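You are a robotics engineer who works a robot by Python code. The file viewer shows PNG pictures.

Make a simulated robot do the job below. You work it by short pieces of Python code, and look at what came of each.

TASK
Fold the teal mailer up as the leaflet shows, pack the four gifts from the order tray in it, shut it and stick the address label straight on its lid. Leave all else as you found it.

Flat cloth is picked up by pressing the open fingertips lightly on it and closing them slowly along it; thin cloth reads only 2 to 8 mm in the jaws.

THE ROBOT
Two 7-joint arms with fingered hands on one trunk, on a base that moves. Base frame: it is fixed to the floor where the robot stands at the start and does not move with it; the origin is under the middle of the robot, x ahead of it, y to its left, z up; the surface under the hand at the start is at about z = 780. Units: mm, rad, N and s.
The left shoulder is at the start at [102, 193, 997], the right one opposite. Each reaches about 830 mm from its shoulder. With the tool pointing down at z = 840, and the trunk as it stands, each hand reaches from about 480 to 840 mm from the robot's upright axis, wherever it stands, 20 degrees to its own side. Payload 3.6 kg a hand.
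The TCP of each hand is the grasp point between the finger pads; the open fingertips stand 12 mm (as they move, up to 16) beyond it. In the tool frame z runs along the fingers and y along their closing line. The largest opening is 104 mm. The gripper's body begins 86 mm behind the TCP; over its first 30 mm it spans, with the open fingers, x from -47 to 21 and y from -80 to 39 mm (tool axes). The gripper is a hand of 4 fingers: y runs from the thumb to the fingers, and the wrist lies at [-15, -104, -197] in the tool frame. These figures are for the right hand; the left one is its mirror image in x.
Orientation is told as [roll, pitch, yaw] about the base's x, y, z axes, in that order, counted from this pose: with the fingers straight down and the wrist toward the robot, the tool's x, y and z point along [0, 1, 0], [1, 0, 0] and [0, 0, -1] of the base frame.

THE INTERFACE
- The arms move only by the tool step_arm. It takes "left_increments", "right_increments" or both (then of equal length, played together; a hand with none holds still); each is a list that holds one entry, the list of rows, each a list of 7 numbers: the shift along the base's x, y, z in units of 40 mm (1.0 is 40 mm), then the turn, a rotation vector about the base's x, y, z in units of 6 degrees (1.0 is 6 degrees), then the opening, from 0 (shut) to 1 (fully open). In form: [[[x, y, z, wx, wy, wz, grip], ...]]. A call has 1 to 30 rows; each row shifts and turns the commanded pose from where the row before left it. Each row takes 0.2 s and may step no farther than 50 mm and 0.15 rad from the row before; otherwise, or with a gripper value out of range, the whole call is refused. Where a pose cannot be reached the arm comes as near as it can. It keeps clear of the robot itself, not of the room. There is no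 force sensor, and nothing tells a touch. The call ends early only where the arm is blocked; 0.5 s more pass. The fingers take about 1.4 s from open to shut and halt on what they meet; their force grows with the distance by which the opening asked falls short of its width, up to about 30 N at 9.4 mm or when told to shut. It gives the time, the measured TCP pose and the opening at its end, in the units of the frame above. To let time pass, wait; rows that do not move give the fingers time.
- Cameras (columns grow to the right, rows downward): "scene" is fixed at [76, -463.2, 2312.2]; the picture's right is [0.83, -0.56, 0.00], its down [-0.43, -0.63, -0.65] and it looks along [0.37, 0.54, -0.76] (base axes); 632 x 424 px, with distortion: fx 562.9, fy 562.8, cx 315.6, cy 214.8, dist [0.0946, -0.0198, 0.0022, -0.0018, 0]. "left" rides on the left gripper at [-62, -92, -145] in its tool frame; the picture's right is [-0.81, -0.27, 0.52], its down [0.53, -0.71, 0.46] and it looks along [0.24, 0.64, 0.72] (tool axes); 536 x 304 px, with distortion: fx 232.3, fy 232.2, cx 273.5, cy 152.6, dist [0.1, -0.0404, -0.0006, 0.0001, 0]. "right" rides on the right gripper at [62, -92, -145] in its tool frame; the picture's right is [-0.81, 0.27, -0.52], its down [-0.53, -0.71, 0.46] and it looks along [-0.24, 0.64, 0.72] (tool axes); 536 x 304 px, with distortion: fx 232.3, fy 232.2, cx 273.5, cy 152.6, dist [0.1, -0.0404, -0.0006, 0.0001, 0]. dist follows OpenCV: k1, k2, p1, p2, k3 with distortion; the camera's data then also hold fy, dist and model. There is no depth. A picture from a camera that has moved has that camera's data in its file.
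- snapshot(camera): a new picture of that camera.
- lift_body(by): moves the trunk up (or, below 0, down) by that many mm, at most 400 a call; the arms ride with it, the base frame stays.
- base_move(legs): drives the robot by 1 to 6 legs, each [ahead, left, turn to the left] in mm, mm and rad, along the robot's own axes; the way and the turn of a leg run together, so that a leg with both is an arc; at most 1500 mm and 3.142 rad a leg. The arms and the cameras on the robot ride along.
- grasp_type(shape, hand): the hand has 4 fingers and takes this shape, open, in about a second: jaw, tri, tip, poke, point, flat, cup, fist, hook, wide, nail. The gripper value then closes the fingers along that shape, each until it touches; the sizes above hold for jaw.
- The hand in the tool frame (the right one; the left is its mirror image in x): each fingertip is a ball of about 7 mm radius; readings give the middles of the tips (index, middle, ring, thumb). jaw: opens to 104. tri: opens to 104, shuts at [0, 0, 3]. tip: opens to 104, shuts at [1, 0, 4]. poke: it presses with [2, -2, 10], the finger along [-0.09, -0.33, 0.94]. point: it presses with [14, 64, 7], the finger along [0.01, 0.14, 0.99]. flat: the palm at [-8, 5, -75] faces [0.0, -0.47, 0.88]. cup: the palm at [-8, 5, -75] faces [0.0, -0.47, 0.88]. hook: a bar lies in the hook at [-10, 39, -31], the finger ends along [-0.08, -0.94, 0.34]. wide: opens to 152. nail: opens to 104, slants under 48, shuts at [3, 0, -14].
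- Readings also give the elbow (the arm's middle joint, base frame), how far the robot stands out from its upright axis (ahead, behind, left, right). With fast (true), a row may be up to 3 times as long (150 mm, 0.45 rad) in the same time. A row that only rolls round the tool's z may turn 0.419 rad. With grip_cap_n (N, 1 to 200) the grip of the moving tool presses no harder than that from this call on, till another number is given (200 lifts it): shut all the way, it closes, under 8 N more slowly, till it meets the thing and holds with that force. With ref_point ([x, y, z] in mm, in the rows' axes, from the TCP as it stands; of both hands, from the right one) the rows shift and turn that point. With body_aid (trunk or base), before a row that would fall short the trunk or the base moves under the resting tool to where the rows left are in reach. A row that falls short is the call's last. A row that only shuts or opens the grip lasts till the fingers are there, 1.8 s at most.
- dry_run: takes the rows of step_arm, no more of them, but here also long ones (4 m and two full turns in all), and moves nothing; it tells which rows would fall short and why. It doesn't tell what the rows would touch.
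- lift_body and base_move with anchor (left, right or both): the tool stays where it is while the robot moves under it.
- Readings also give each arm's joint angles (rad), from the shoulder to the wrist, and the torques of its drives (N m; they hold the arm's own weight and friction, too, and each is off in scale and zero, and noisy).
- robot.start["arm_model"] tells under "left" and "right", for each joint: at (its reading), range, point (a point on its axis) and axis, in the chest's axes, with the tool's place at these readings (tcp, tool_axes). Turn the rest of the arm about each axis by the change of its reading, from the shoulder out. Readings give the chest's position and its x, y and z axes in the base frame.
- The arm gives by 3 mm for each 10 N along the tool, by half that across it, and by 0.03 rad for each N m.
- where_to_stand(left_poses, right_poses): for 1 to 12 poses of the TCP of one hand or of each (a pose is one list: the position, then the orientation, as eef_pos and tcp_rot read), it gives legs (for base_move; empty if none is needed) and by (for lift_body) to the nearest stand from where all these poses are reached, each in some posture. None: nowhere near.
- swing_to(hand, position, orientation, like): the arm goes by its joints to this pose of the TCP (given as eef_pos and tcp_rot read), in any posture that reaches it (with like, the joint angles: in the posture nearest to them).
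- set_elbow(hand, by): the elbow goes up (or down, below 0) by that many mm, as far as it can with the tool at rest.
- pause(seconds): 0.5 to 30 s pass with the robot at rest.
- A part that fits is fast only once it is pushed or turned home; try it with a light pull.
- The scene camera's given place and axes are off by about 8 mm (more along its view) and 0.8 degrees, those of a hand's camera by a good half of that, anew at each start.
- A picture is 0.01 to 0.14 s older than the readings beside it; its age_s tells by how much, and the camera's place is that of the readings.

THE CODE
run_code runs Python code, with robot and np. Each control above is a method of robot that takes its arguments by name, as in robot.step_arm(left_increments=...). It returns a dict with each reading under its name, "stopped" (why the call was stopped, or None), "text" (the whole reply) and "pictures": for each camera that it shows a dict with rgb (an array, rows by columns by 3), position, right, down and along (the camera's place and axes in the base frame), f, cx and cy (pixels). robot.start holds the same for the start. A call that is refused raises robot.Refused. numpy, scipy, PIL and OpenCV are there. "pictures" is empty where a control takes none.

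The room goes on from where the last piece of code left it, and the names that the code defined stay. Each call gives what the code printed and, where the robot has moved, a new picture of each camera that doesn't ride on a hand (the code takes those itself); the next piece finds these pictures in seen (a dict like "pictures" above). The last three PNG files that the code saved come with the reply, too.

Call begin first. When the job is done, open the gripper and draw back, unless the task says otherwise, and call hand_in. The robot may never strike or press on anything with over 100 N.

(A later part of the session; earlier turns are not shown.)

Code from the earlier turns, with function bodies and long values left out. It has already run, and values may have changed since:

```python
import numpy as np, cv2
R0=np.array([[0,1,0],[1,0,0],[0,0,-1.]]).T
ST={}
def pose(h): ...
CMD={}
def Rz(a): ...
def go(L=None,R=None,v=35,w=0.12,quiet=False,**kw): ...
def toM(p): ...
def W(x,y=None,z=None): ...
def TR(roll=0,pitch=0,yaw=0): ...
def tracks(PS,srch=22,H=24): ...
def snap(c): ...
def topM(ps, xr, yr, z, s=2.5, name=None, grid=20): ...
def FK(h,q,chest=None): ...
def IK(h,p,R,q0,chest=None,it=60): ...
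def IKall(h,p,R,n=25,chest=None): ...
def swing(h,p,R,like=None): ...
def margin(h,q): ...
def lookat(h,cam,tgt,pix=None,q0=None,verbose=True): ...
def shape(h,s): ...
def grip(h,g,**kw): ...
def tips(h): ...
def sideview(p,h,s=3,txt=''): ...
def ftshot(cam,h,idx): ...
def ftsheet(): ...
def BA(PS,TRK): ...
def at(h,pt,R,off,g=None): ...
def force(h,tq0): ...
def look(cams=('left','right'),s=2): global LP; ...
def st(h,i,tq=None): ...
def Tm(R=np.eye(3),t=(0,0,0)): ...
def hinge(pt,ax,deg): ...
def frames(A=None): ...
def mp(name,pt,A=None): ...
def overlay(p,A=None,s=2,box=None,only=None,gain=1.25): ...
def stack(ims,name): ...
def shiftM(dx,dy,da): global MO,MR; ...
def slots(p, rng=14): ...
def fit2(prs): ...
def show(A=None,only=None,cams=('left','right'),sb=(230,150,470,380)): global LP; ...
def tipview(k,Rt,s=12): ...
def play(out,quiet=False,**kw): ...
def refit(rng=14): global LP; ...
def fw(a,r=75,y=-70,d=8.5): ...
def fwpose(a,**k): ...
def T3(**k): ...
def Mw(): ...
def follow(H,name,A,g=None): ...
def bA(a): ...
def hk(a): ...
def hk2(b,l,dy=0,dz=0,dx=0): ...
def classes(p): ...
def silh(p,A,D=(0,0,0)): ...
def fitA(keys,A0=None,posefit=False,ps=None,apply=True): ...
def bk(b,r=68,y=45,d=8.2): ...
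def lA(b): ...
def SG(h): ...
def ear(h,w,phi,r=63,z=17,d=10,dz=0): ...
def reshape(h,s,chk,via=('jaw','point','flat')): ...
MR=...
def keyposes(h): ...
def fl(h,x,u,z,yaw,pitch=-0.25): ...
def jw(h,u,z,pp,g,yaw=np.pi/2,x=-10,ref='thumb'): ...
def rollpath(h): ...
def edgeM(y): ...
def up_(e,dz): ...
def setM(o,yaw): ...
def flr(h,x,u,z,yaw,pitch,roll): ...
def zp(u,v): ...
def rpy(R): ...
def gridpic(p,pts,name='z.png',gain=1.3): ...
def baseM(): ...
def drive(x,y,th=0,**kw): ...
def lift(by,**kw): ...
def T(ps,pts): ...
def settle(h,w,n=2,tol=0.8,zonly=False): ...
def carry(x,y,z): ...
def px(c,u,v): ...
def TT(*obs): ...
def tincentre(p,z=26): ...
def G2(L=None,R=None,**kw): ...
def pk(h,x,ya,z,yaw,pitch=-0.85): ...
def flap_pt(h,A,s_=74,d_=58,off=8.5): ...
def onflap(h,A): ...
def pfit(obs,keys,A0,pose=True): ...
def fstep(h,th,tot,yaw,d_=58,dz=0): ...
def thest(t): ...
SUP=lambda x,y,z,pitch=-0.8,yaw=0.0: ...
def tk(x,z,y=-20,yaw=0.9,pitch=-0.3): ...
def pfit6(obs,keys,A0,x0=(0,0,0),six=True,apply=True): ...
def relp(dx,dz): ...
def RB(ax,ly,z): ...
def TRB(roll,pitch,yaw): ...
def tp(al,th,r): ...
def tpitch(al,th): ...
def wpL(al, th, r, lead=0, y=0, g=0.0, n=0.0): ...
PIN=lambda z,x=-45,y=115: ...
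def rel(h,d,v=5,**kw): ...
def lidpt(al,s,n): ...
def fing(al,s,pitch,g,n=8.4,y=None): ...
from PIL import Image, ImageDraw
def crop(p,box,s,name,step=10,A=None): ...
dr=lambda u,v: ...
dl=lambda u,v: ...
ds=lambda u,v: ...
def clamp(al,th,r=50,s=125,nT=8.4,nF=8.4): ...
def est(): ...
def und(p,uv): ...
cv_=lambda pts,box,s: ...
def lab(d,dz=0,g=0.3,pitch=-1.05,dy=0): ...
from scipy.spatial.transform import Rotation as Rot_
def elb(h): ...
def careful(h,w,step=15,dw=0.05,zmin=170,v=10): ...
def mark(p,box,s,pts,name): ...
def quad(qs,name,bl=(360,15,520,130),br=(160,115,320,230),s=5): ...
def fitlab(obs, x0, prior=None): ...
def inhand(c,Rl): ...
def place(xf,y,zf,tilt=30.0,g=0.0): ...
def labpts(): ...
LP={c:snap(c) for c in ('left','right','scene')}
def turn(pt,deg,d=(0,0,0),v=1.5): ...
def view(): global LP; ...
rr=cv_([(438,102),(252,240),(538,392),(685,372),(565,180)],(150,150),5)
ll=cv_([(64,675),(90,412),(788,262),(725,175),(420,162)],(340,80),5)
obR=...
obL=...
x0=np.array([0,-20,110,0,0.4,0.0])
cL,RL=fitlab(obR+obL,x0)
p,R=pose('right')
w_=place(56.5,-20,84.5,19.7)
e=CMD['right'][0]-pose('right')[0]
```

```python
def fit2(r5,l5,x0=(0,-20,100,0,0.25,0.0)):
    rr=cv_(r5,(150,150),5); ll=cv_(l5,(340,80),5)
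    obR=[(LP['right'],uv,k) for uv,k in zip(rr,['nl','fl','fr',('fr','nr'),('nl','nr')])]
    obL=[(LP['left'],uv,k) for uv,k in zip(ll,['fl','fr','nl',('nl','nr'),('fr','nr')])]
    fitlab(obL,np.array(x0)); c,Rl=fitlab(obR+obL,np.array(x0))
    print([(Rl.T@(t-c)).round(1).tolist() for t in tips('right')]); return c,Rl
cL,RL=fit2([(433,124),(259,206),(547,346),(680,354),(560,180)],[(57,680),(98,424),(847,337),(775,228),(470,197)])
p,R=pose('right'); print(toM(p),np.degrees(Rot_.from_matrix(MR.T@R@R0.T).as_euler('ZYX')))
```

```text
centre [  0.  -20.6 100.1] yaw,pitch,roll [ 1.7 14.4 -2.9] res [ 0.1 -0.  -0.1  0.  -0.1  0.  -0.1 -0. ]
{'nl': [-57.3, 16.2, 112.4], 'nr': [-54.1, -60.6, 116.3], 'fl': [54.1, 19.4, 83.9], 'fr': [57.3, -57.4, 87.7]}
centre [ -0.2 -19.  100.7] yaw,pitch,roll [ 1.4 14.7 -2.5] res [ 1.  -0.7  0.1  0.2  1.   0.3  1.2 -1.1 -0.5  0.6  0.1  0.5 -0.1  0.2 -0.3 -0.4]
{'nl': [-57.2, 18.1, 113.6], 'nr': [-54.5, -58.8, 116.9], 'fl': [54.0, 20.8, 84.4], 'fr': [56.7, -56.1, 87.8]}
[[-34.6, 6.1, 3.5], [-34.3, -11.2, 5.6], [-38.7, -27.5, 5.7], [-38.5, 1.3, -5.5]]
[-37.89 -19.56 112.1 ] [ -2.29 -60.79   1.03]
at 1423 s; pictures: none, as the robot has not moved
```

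```python
cH,RH=inhand(cL,RL)
w_=place(56,-20,84.5,14.5); e=CMD['right'][0]-pose('right')[0]
print(toM(w_[0]),np.degrees(Rot_.from_matrix(MR.T@w_[1]@R0.T).as_euler('ZYX')),e)
go(R=[(w_[0]+e,w_[1],0.0)],v=1.5,w=0.015,quiet=True)
turn((58,-22,85),0,(-0.5,0,-2))
view()
```

```text
[-37.37 -19.75 110.19] [ -8.73 -60.72   6.09] [ 2.89 -0.11 -0.25]
[[-32.8 -12.7 111.2]
 [-31.9 -30.  113.2]
 [-36.1 -46.4 114.4]
 [-38.8 -17.6 103.5]] [-299. -304.  165.]
at 1425 s; pictures: scene, b.png, a.png
```

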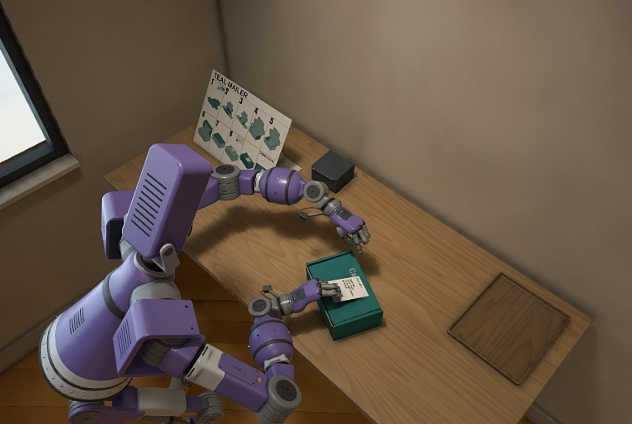

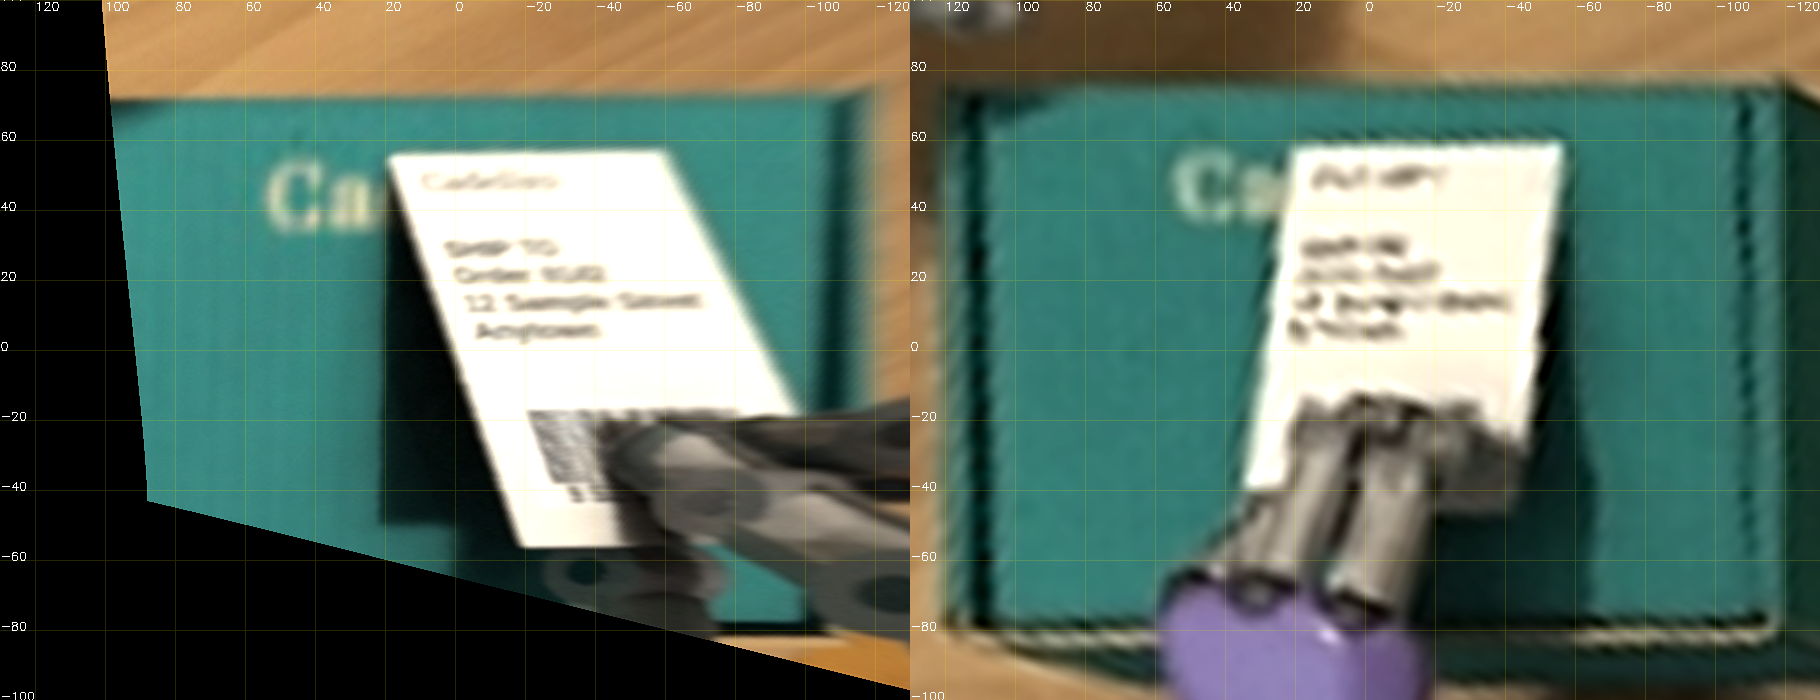

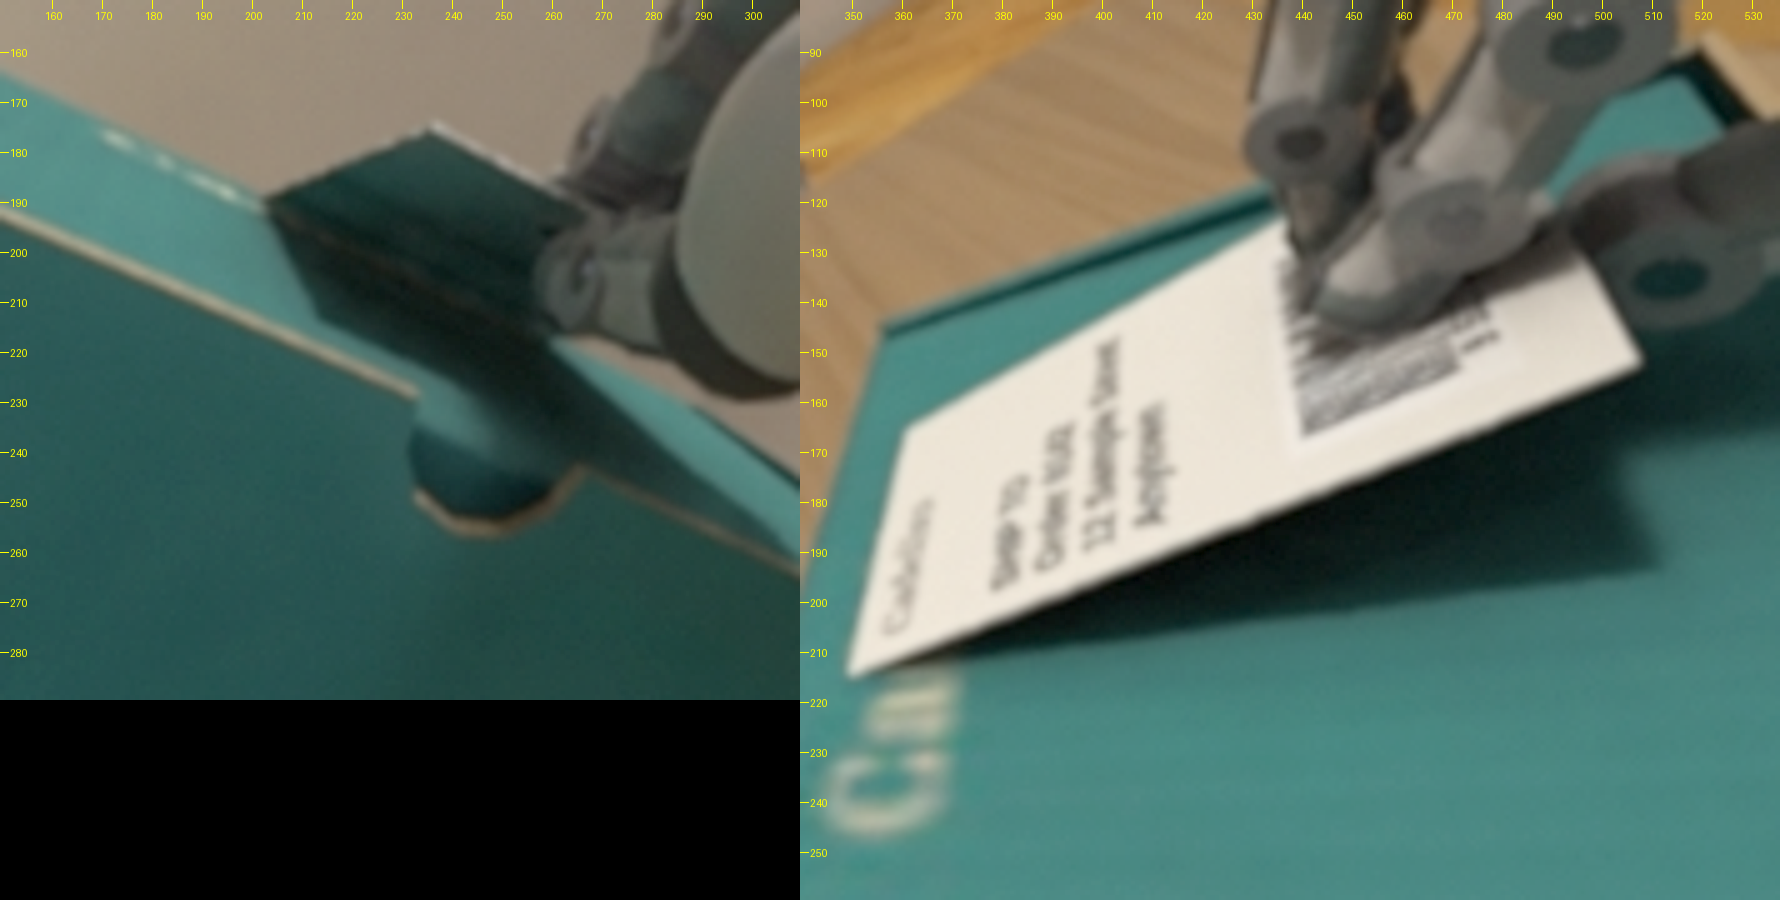

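```python
PL_=lambda x,y,z: pk('left',x,y,z,1.1,-0.65)
G2(L=[PL_(50,0,125),PL_(47,-20,103)],v=10); settle('left',PL_(47,-20,103)); t_=tips('left'); print(t_.round(1))
rel('left',(47-t_[0][0],-20-t_[0][1],0),v=2)
tqL=np.array(ST['left_joint torques'])
for dz in (-4,-2,-1.5,-1.5):
    rel('left',(0,0,dz),v=1.5); print(toM(np.array(ST['left_eef_pos'])).round(1),tips('left')[0].round(1),force('left',tqL).round(1))
show(None)
```

```text
DRY(3 rows): every row is in reach
left pos [ 47.7 -16.1 106.8] err [-0.7  1.2  1. ] rot 0.003 w 0.0
[[ 48.6 -20.9 103.6]
 [ 42.4  15.7 141.6]
 [ 52.5  28.6 145.9]
 [ 31.    4.1 135.9]]
[ 47.6 -18.  103. ] [ 47.5 -21.2 100.4] [ 2.  -2.2 -1.1]
[ 47.8 -16.6  99.4] [ 47.7 -19.8  96.8] [ 0.7 -1.1 -0. ]
[ 47.6 -16.7  98.9] [ 47.4 -20.   96.3] [ 2.2 -2.2 -1.1]
[ 47.6 -17.6  96.8] [ 47.4 -20.8  94.2] [ 1.  -1.4 -0.6]
at 1432 s; pictures: scene, hands.png, sc.png
```

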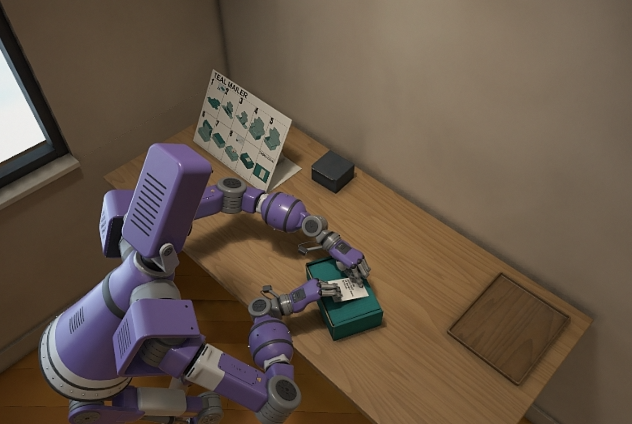

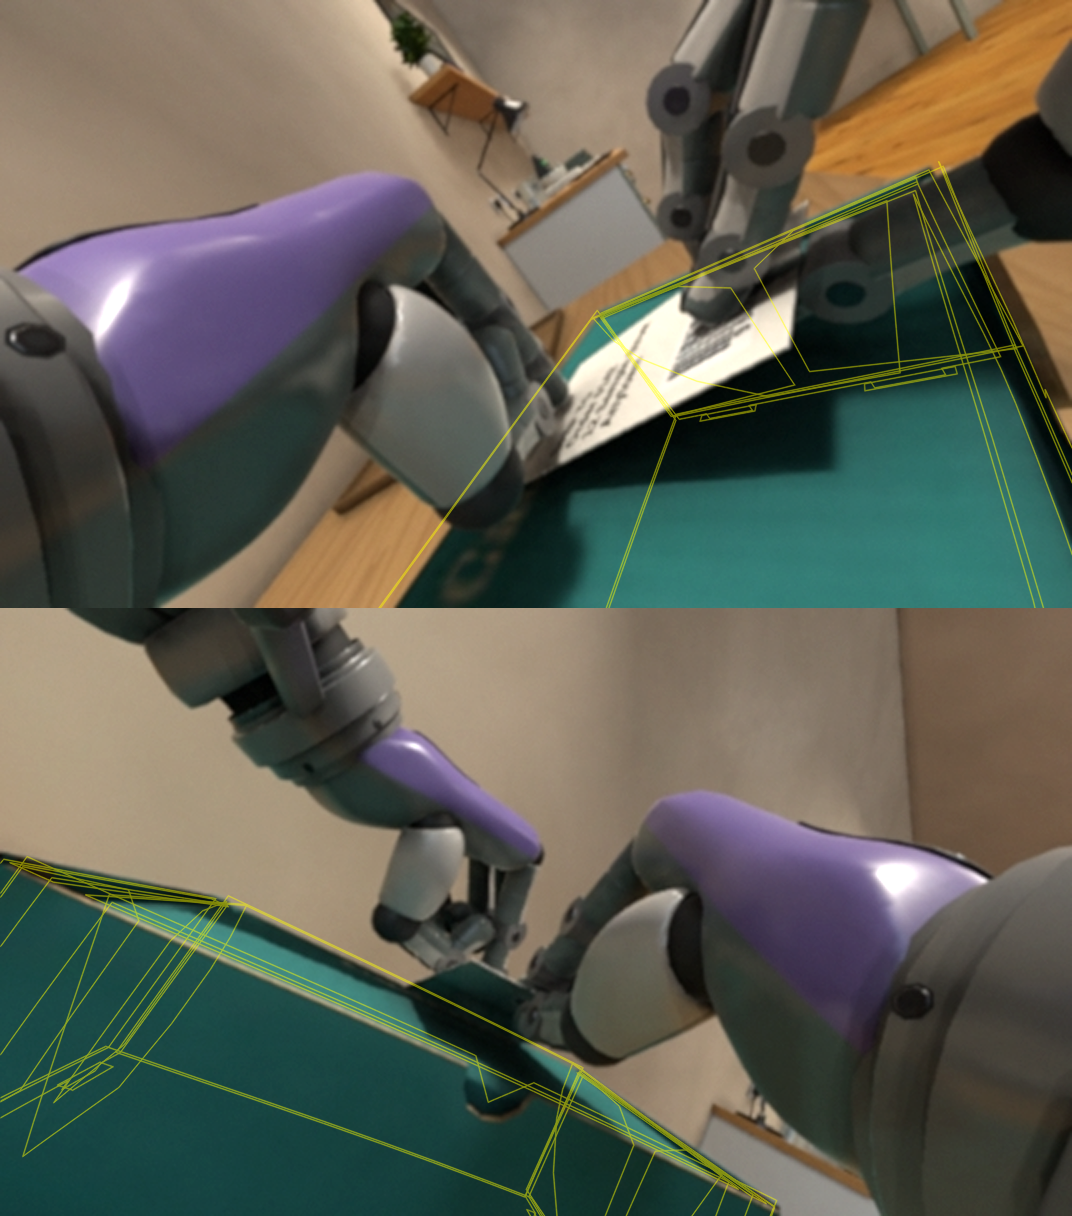

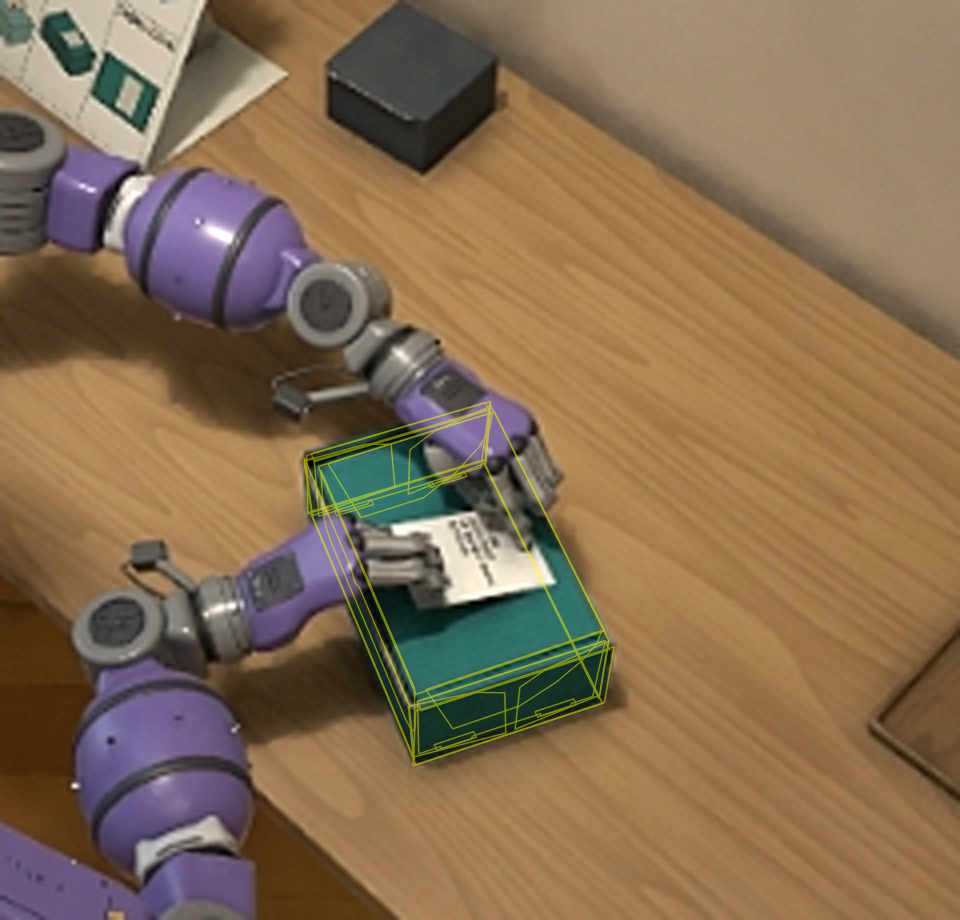

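```python
for dz in (-1.2,-1.0):
    rel('left',(0,0,dz),v=1.5); print(toM(CMD['left'][0]).round(1),toM(np.array(ST['left_eef_pos'])).round(1),tips('left')[0].round(1),force('left',tqL).round(1))
for g in (0.06,0.12):
    grip('right',g); print(tips('right').round(1).tolist())
rel('left',(0,0,-0.8),v=1.5); print(tips('left')[0].round(1),force('left',tqL).round(1))
def view2():
    global LP
    LP={c:snap(c) for c in ('left','right','scene')}
    i1=topM([LP['left']],(-100,100),(-130,130),781+83.5,3.5,None,20); i2=topM([LP['scene']],(-100,100),(-130,130),781+83.5,3.5,None,20)
    Image.fromarray(np.hstack([i1,i2])).save('b.png')
    a1=crop(LP['right'],(170,130,330,270),5,'a.png'); a2=crop(LP['left'],(250,80,450,260),5,'a.png')
    im=Image.new('RGB',(1800,900)); im.paste(a1,(0,0)); im.paste(a2,(800,0)); im.save('a.png')
view2()
```

```text
[ 48.  -18.   96.1] [ 45.8 -18.3  95.7] [ 45.7 -21.6  93.1] [-0.8 -0.2  0.2]
[ 48.  -18.   95.1] [ 45.8 -18.4  95.4] [ 44.9 -19.8  92.9] [-1.7  1.2 -0.3]
[[-29.0, -13.3, 117.7], [-30.5, -29.9, 117.3], [-33.9, -47.6, 119.1], [-40.6, -17.4, 99.7]]
[[-27.1, -13.5, 119.8], [-28.5, -30.7, 120.2], [-31.5, -47.4, 121.2], [-42.1, -17.5, 97.5]]
[ 47.  -19.3  92.9] [-1.6  1.1 -1. ]
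at 1436 s; pictures: scene, b.png, a.png
```

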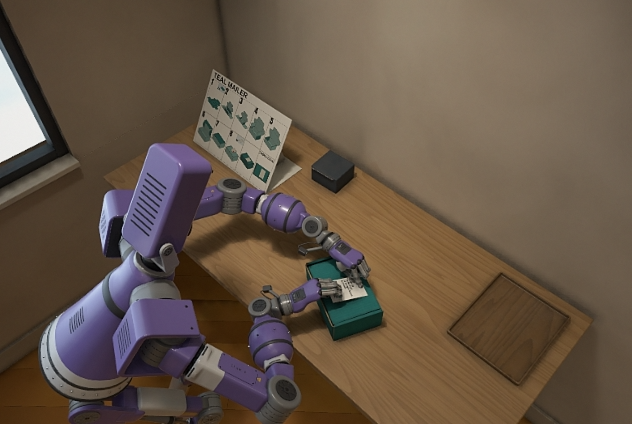

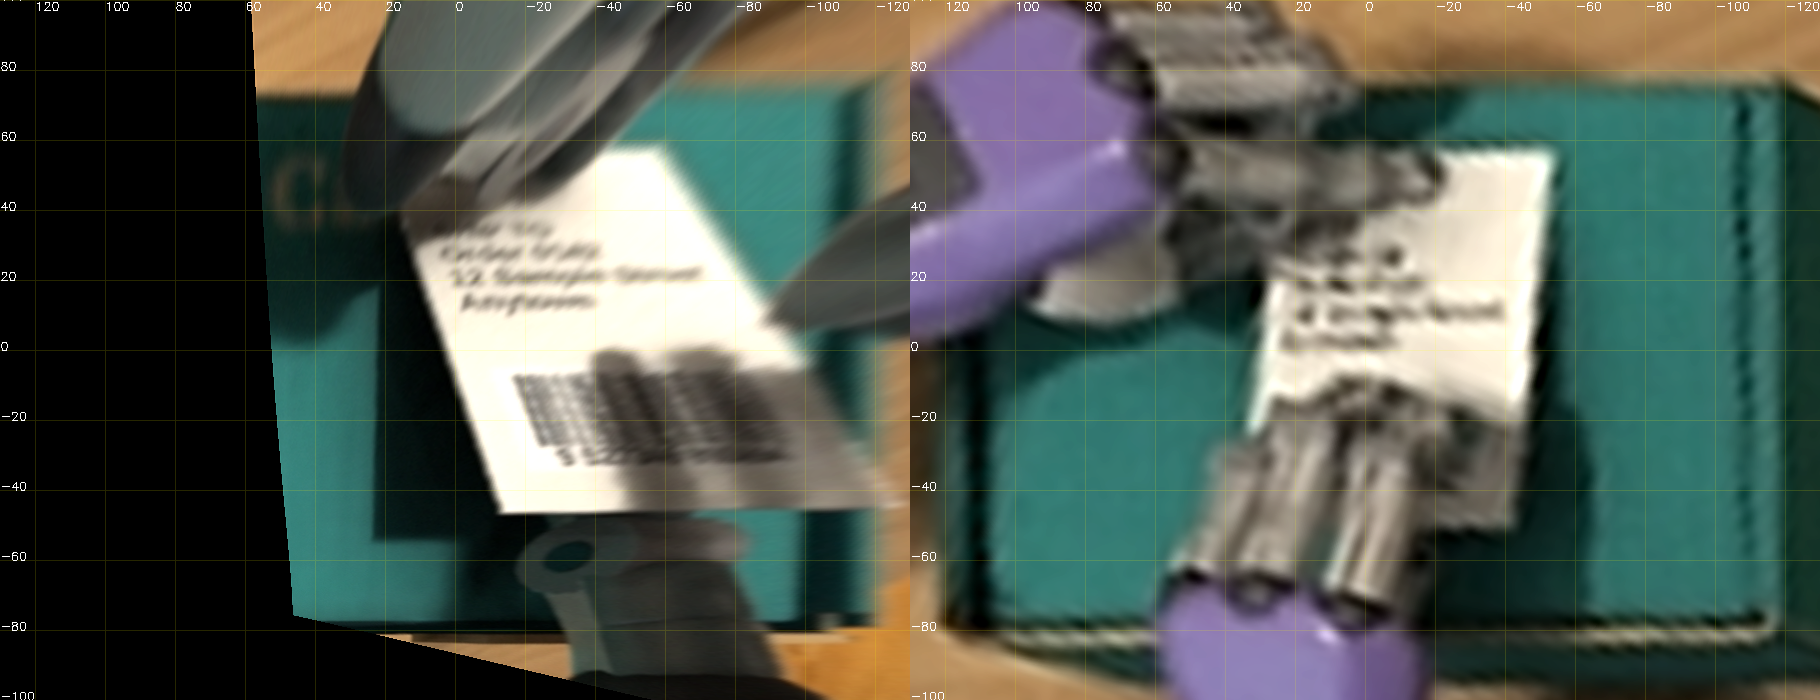

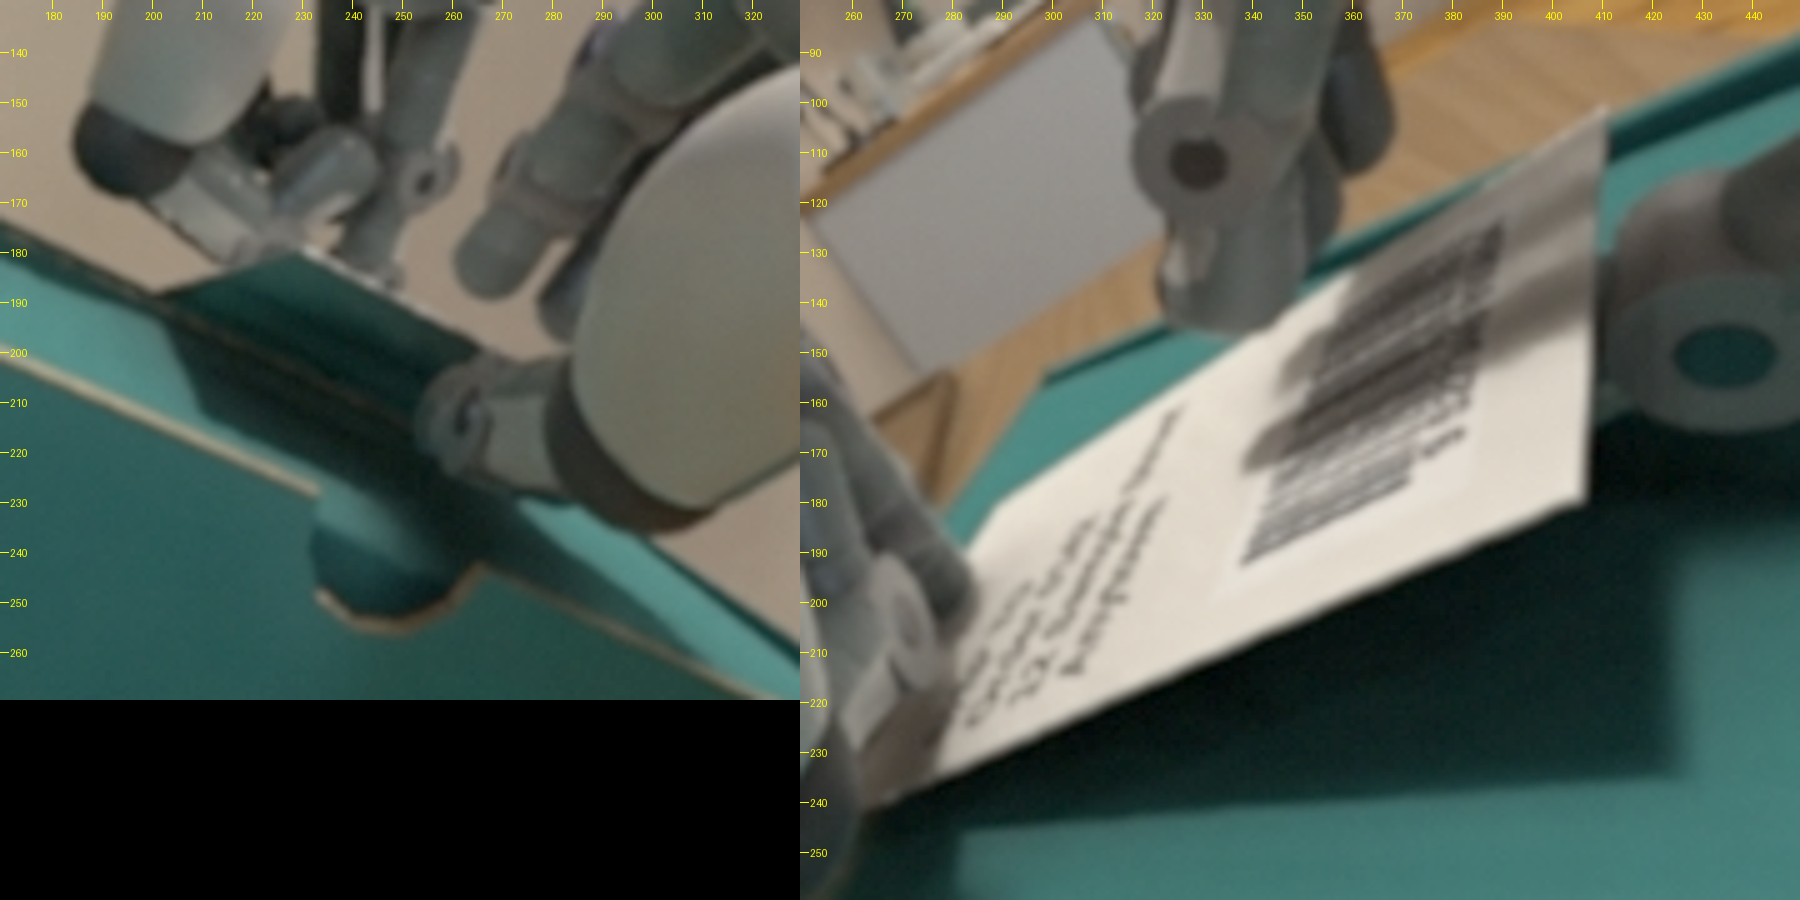

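```python
rel('left',(0,0,-0.8),v=1.5)
rel('right',(-12,0,0),v=1.5); q1={c:snap(c) for c in ('left','right')}; print(tips('right')[3].round(1),tips('left')[0].round(1),force('left',tqL).round(1))
rel('right',(-20,0,0),v=1.2); print(tips('right')[3].round(1),tips('left')[0].round(1),force('left',tqL).round(1))
view2()
topM([q1['left']],(-100,100),(-130,130),781+83.5,3.5,'c.png',20)
```

```text
[-54.4 -18.1  96.1] [ 46.3 -19.8  92.7] [-1.2  1.3 -1.4]
[-74.1 -16.6  95.5] [ 46.3 -19.8  92.2] [ 0.2 -0.3 -0.1]
at 1443 s; pictures: scene, b.png, a.png, c.png
```

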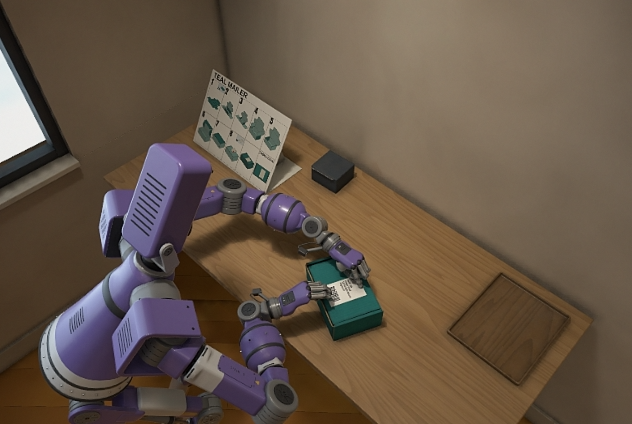

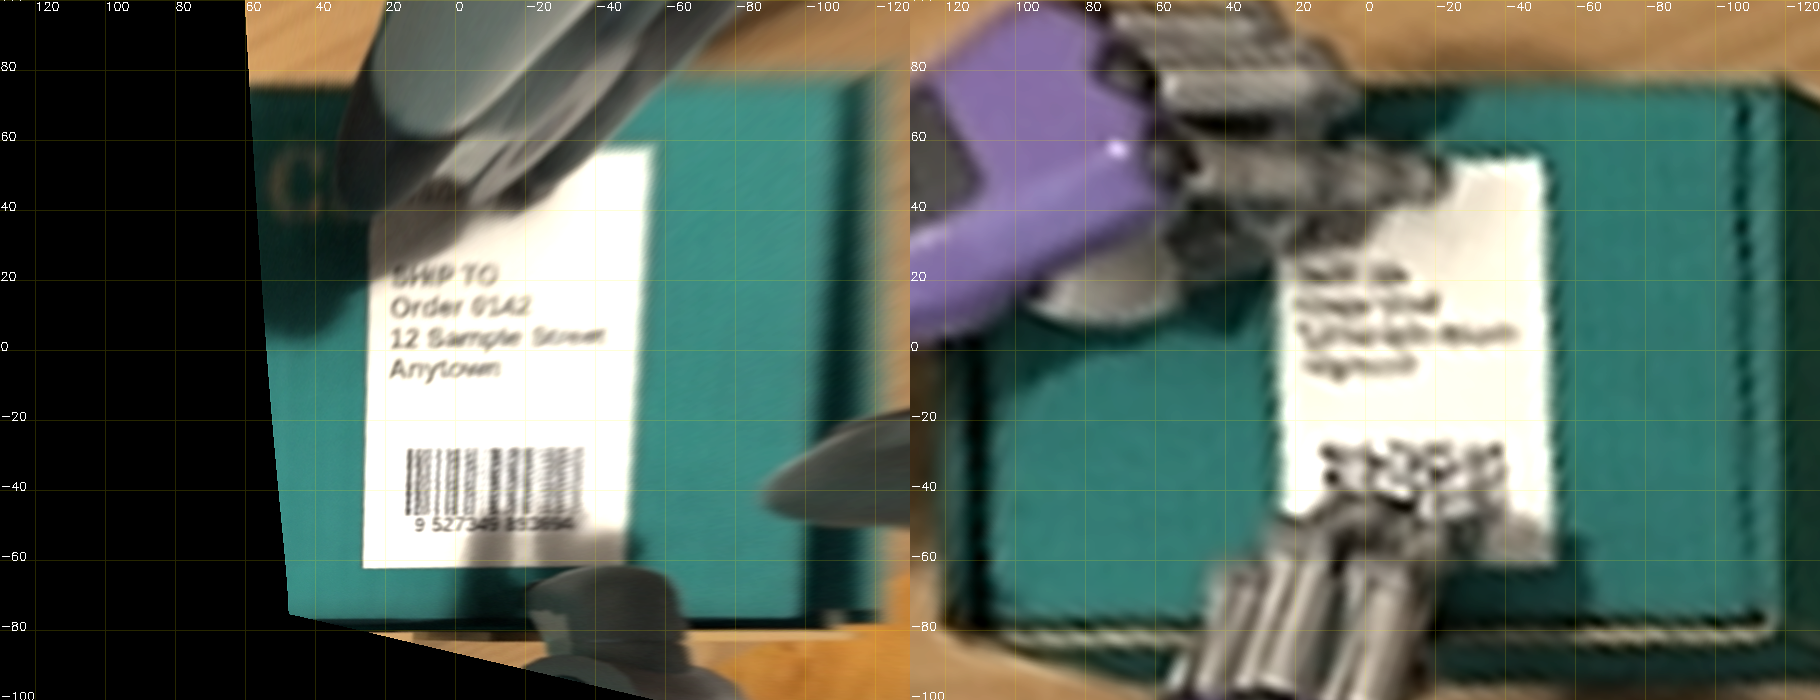

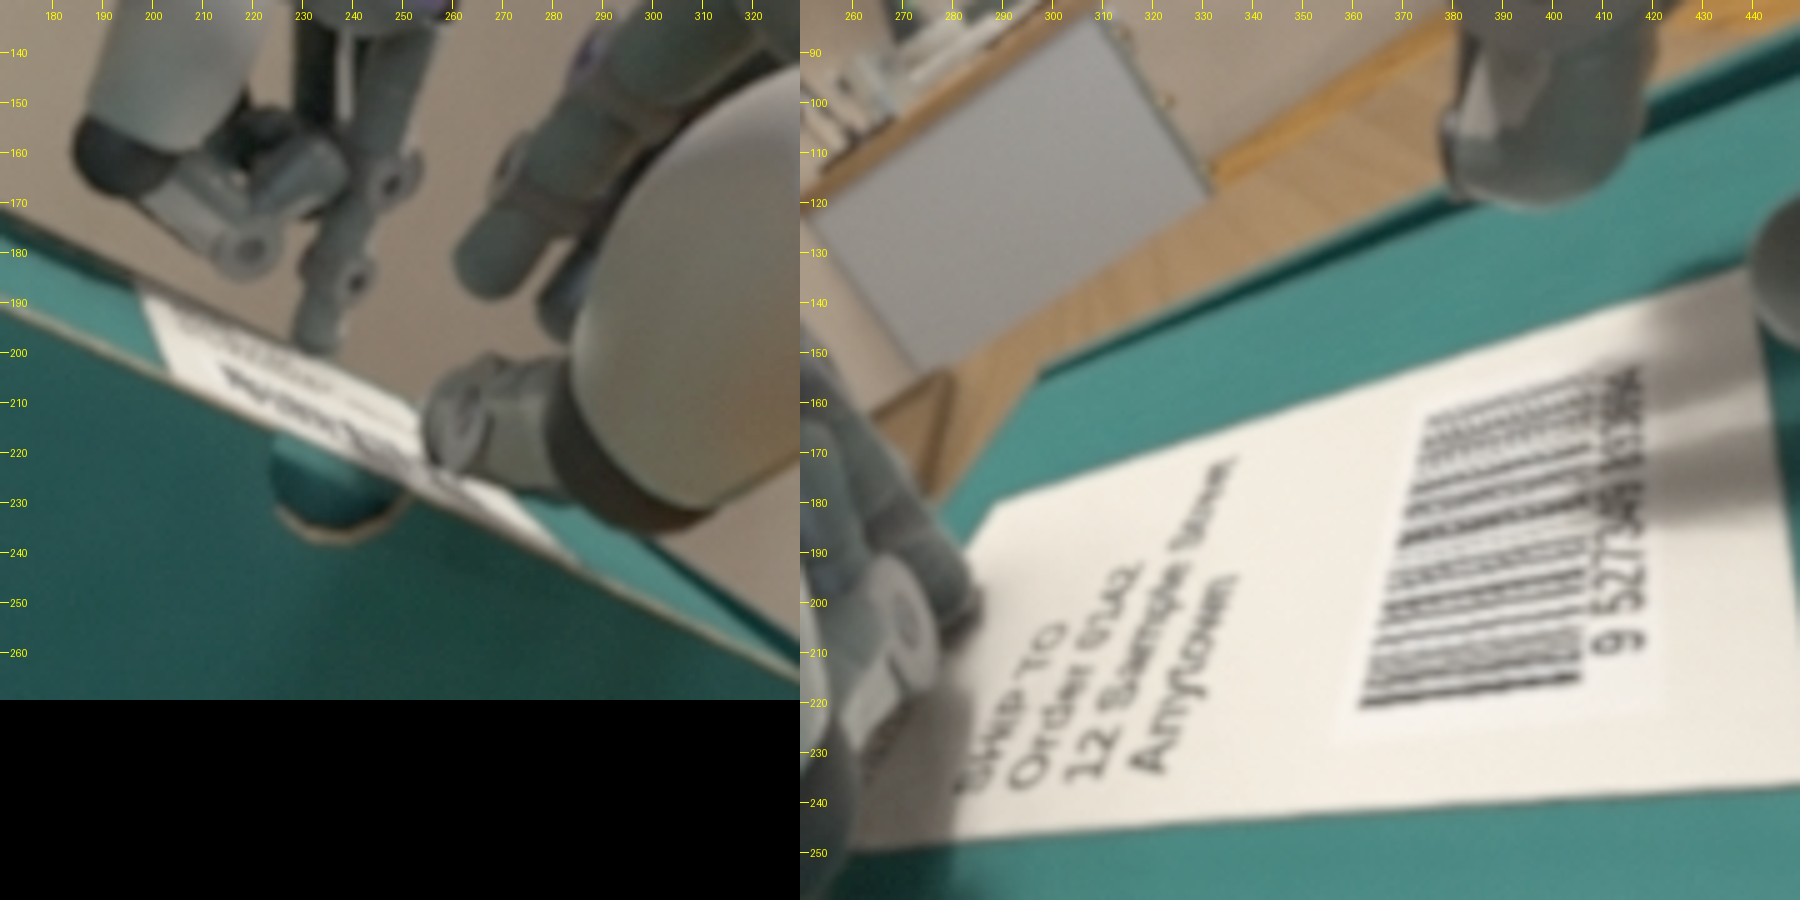

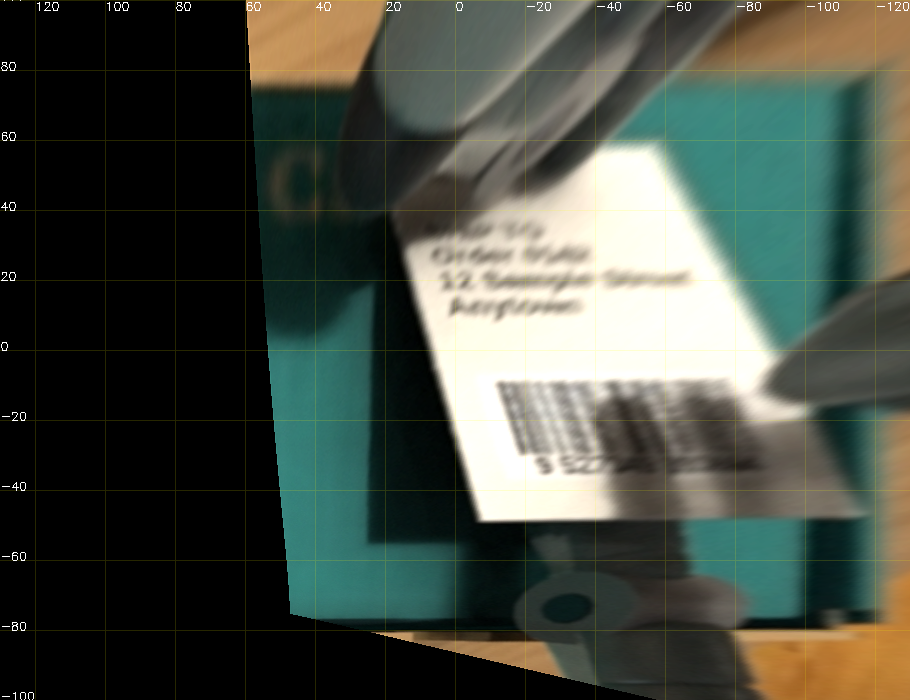

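```python
rel('right',(-15,0,25),v=6); careful('right',(CMD['right'][0]+MR@np.array([-10,-40,60]),TR(0,-0.9,0),0.12),step=30,zmin=150,v=12)
rel('left',(2.5,-5.5,0),v=1.0); print(tips('left')[0].round(1),force('left',tqL).round(1))
view2()
```

```text
!! ['right hand out of reach, approached as far as the arm can: row 2 (row 2: joint 4 at its end (1 is at the shoulder); short by 6.0 mm and 0.017 rad)']
right pos [-90.4 -46.5 173.8] err [-0.8  2.7 -4.1] rot 0.013 w 10.3
!! ['right hand out of reach, approached as far as the arm can: row 1 (row 1: joint 4 at its end (1 is at the shoulder); short by 11.0 mm and 0.035 rad)']
right pos [-89.3 -46.  174.6] err [  2.7  13.1 -18.3] rot 0.057 w 10.3
right pos [-89.3 -46.  174.6] err [0. 0. 0.] rot 0.000 w 10.3
elbow [-316. -347.  208.]
[ 48.2 -25.5  91.1] [ 0.2 -0.3  0.7]
at 1449 s; pictures: scene, b.png, a.png
```

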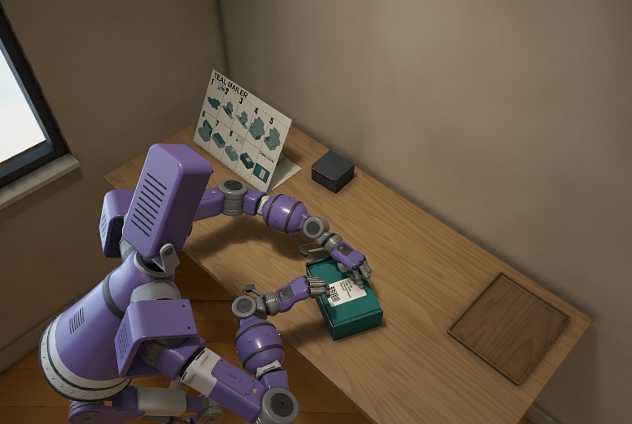

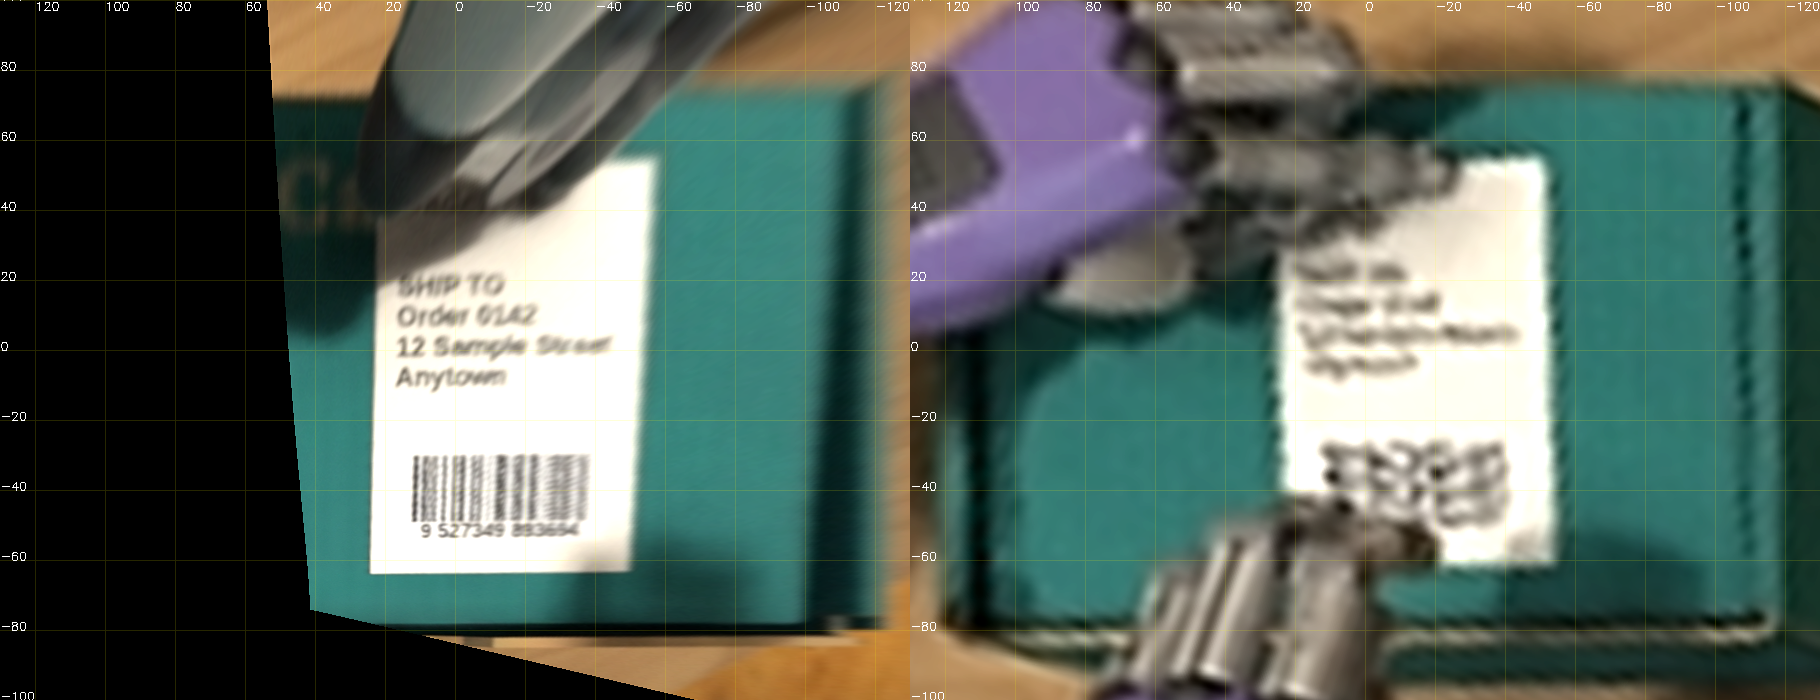

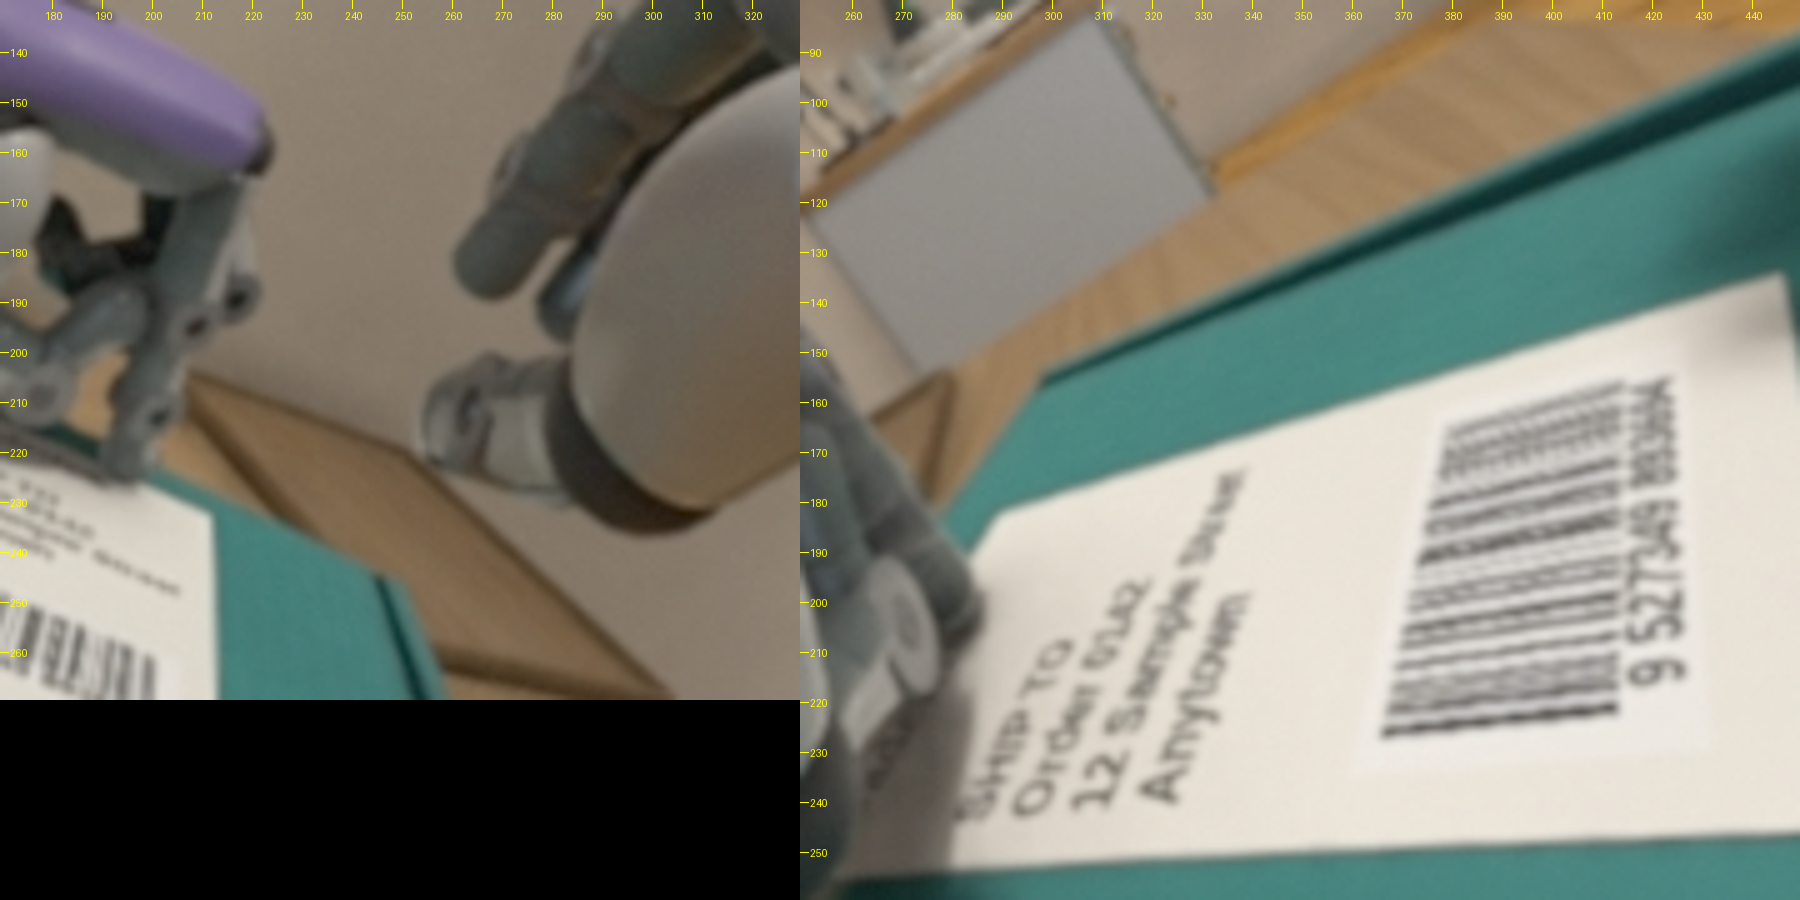

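```python
ref1=snap('scene')
rel('left',(0,0,-1.8),v=1.0); print(toM(CMD['left'][0]).round(1),toM(np.array(ST['left_eef_pos'])).round(1),tips('left')[0].round(1),force('left',tqL).round(1))
rel('left',(1.5,-5,0),v=1.0); print(toM(CMD['left'][0]).round(1),toM(np.array(ST['left_eef_pos'])).round(1),tips('left')[0].round(1),force('left',tqL).round(1))
view2()
```

```text
[ 50.5 -23.5  91.7] [ 49.1 -22.   92.7] [ 48.7 -25.9  91. ] [ 0.2 -1.  -1. ]
[ 52.  -28.5  91.7] [ 50.8 -27.1  92.5] [ 50.  -29.1  90.5] [-0.7 -1.4 -1.5]
at 1451 s; pictures: scene, b.png, a.png
```

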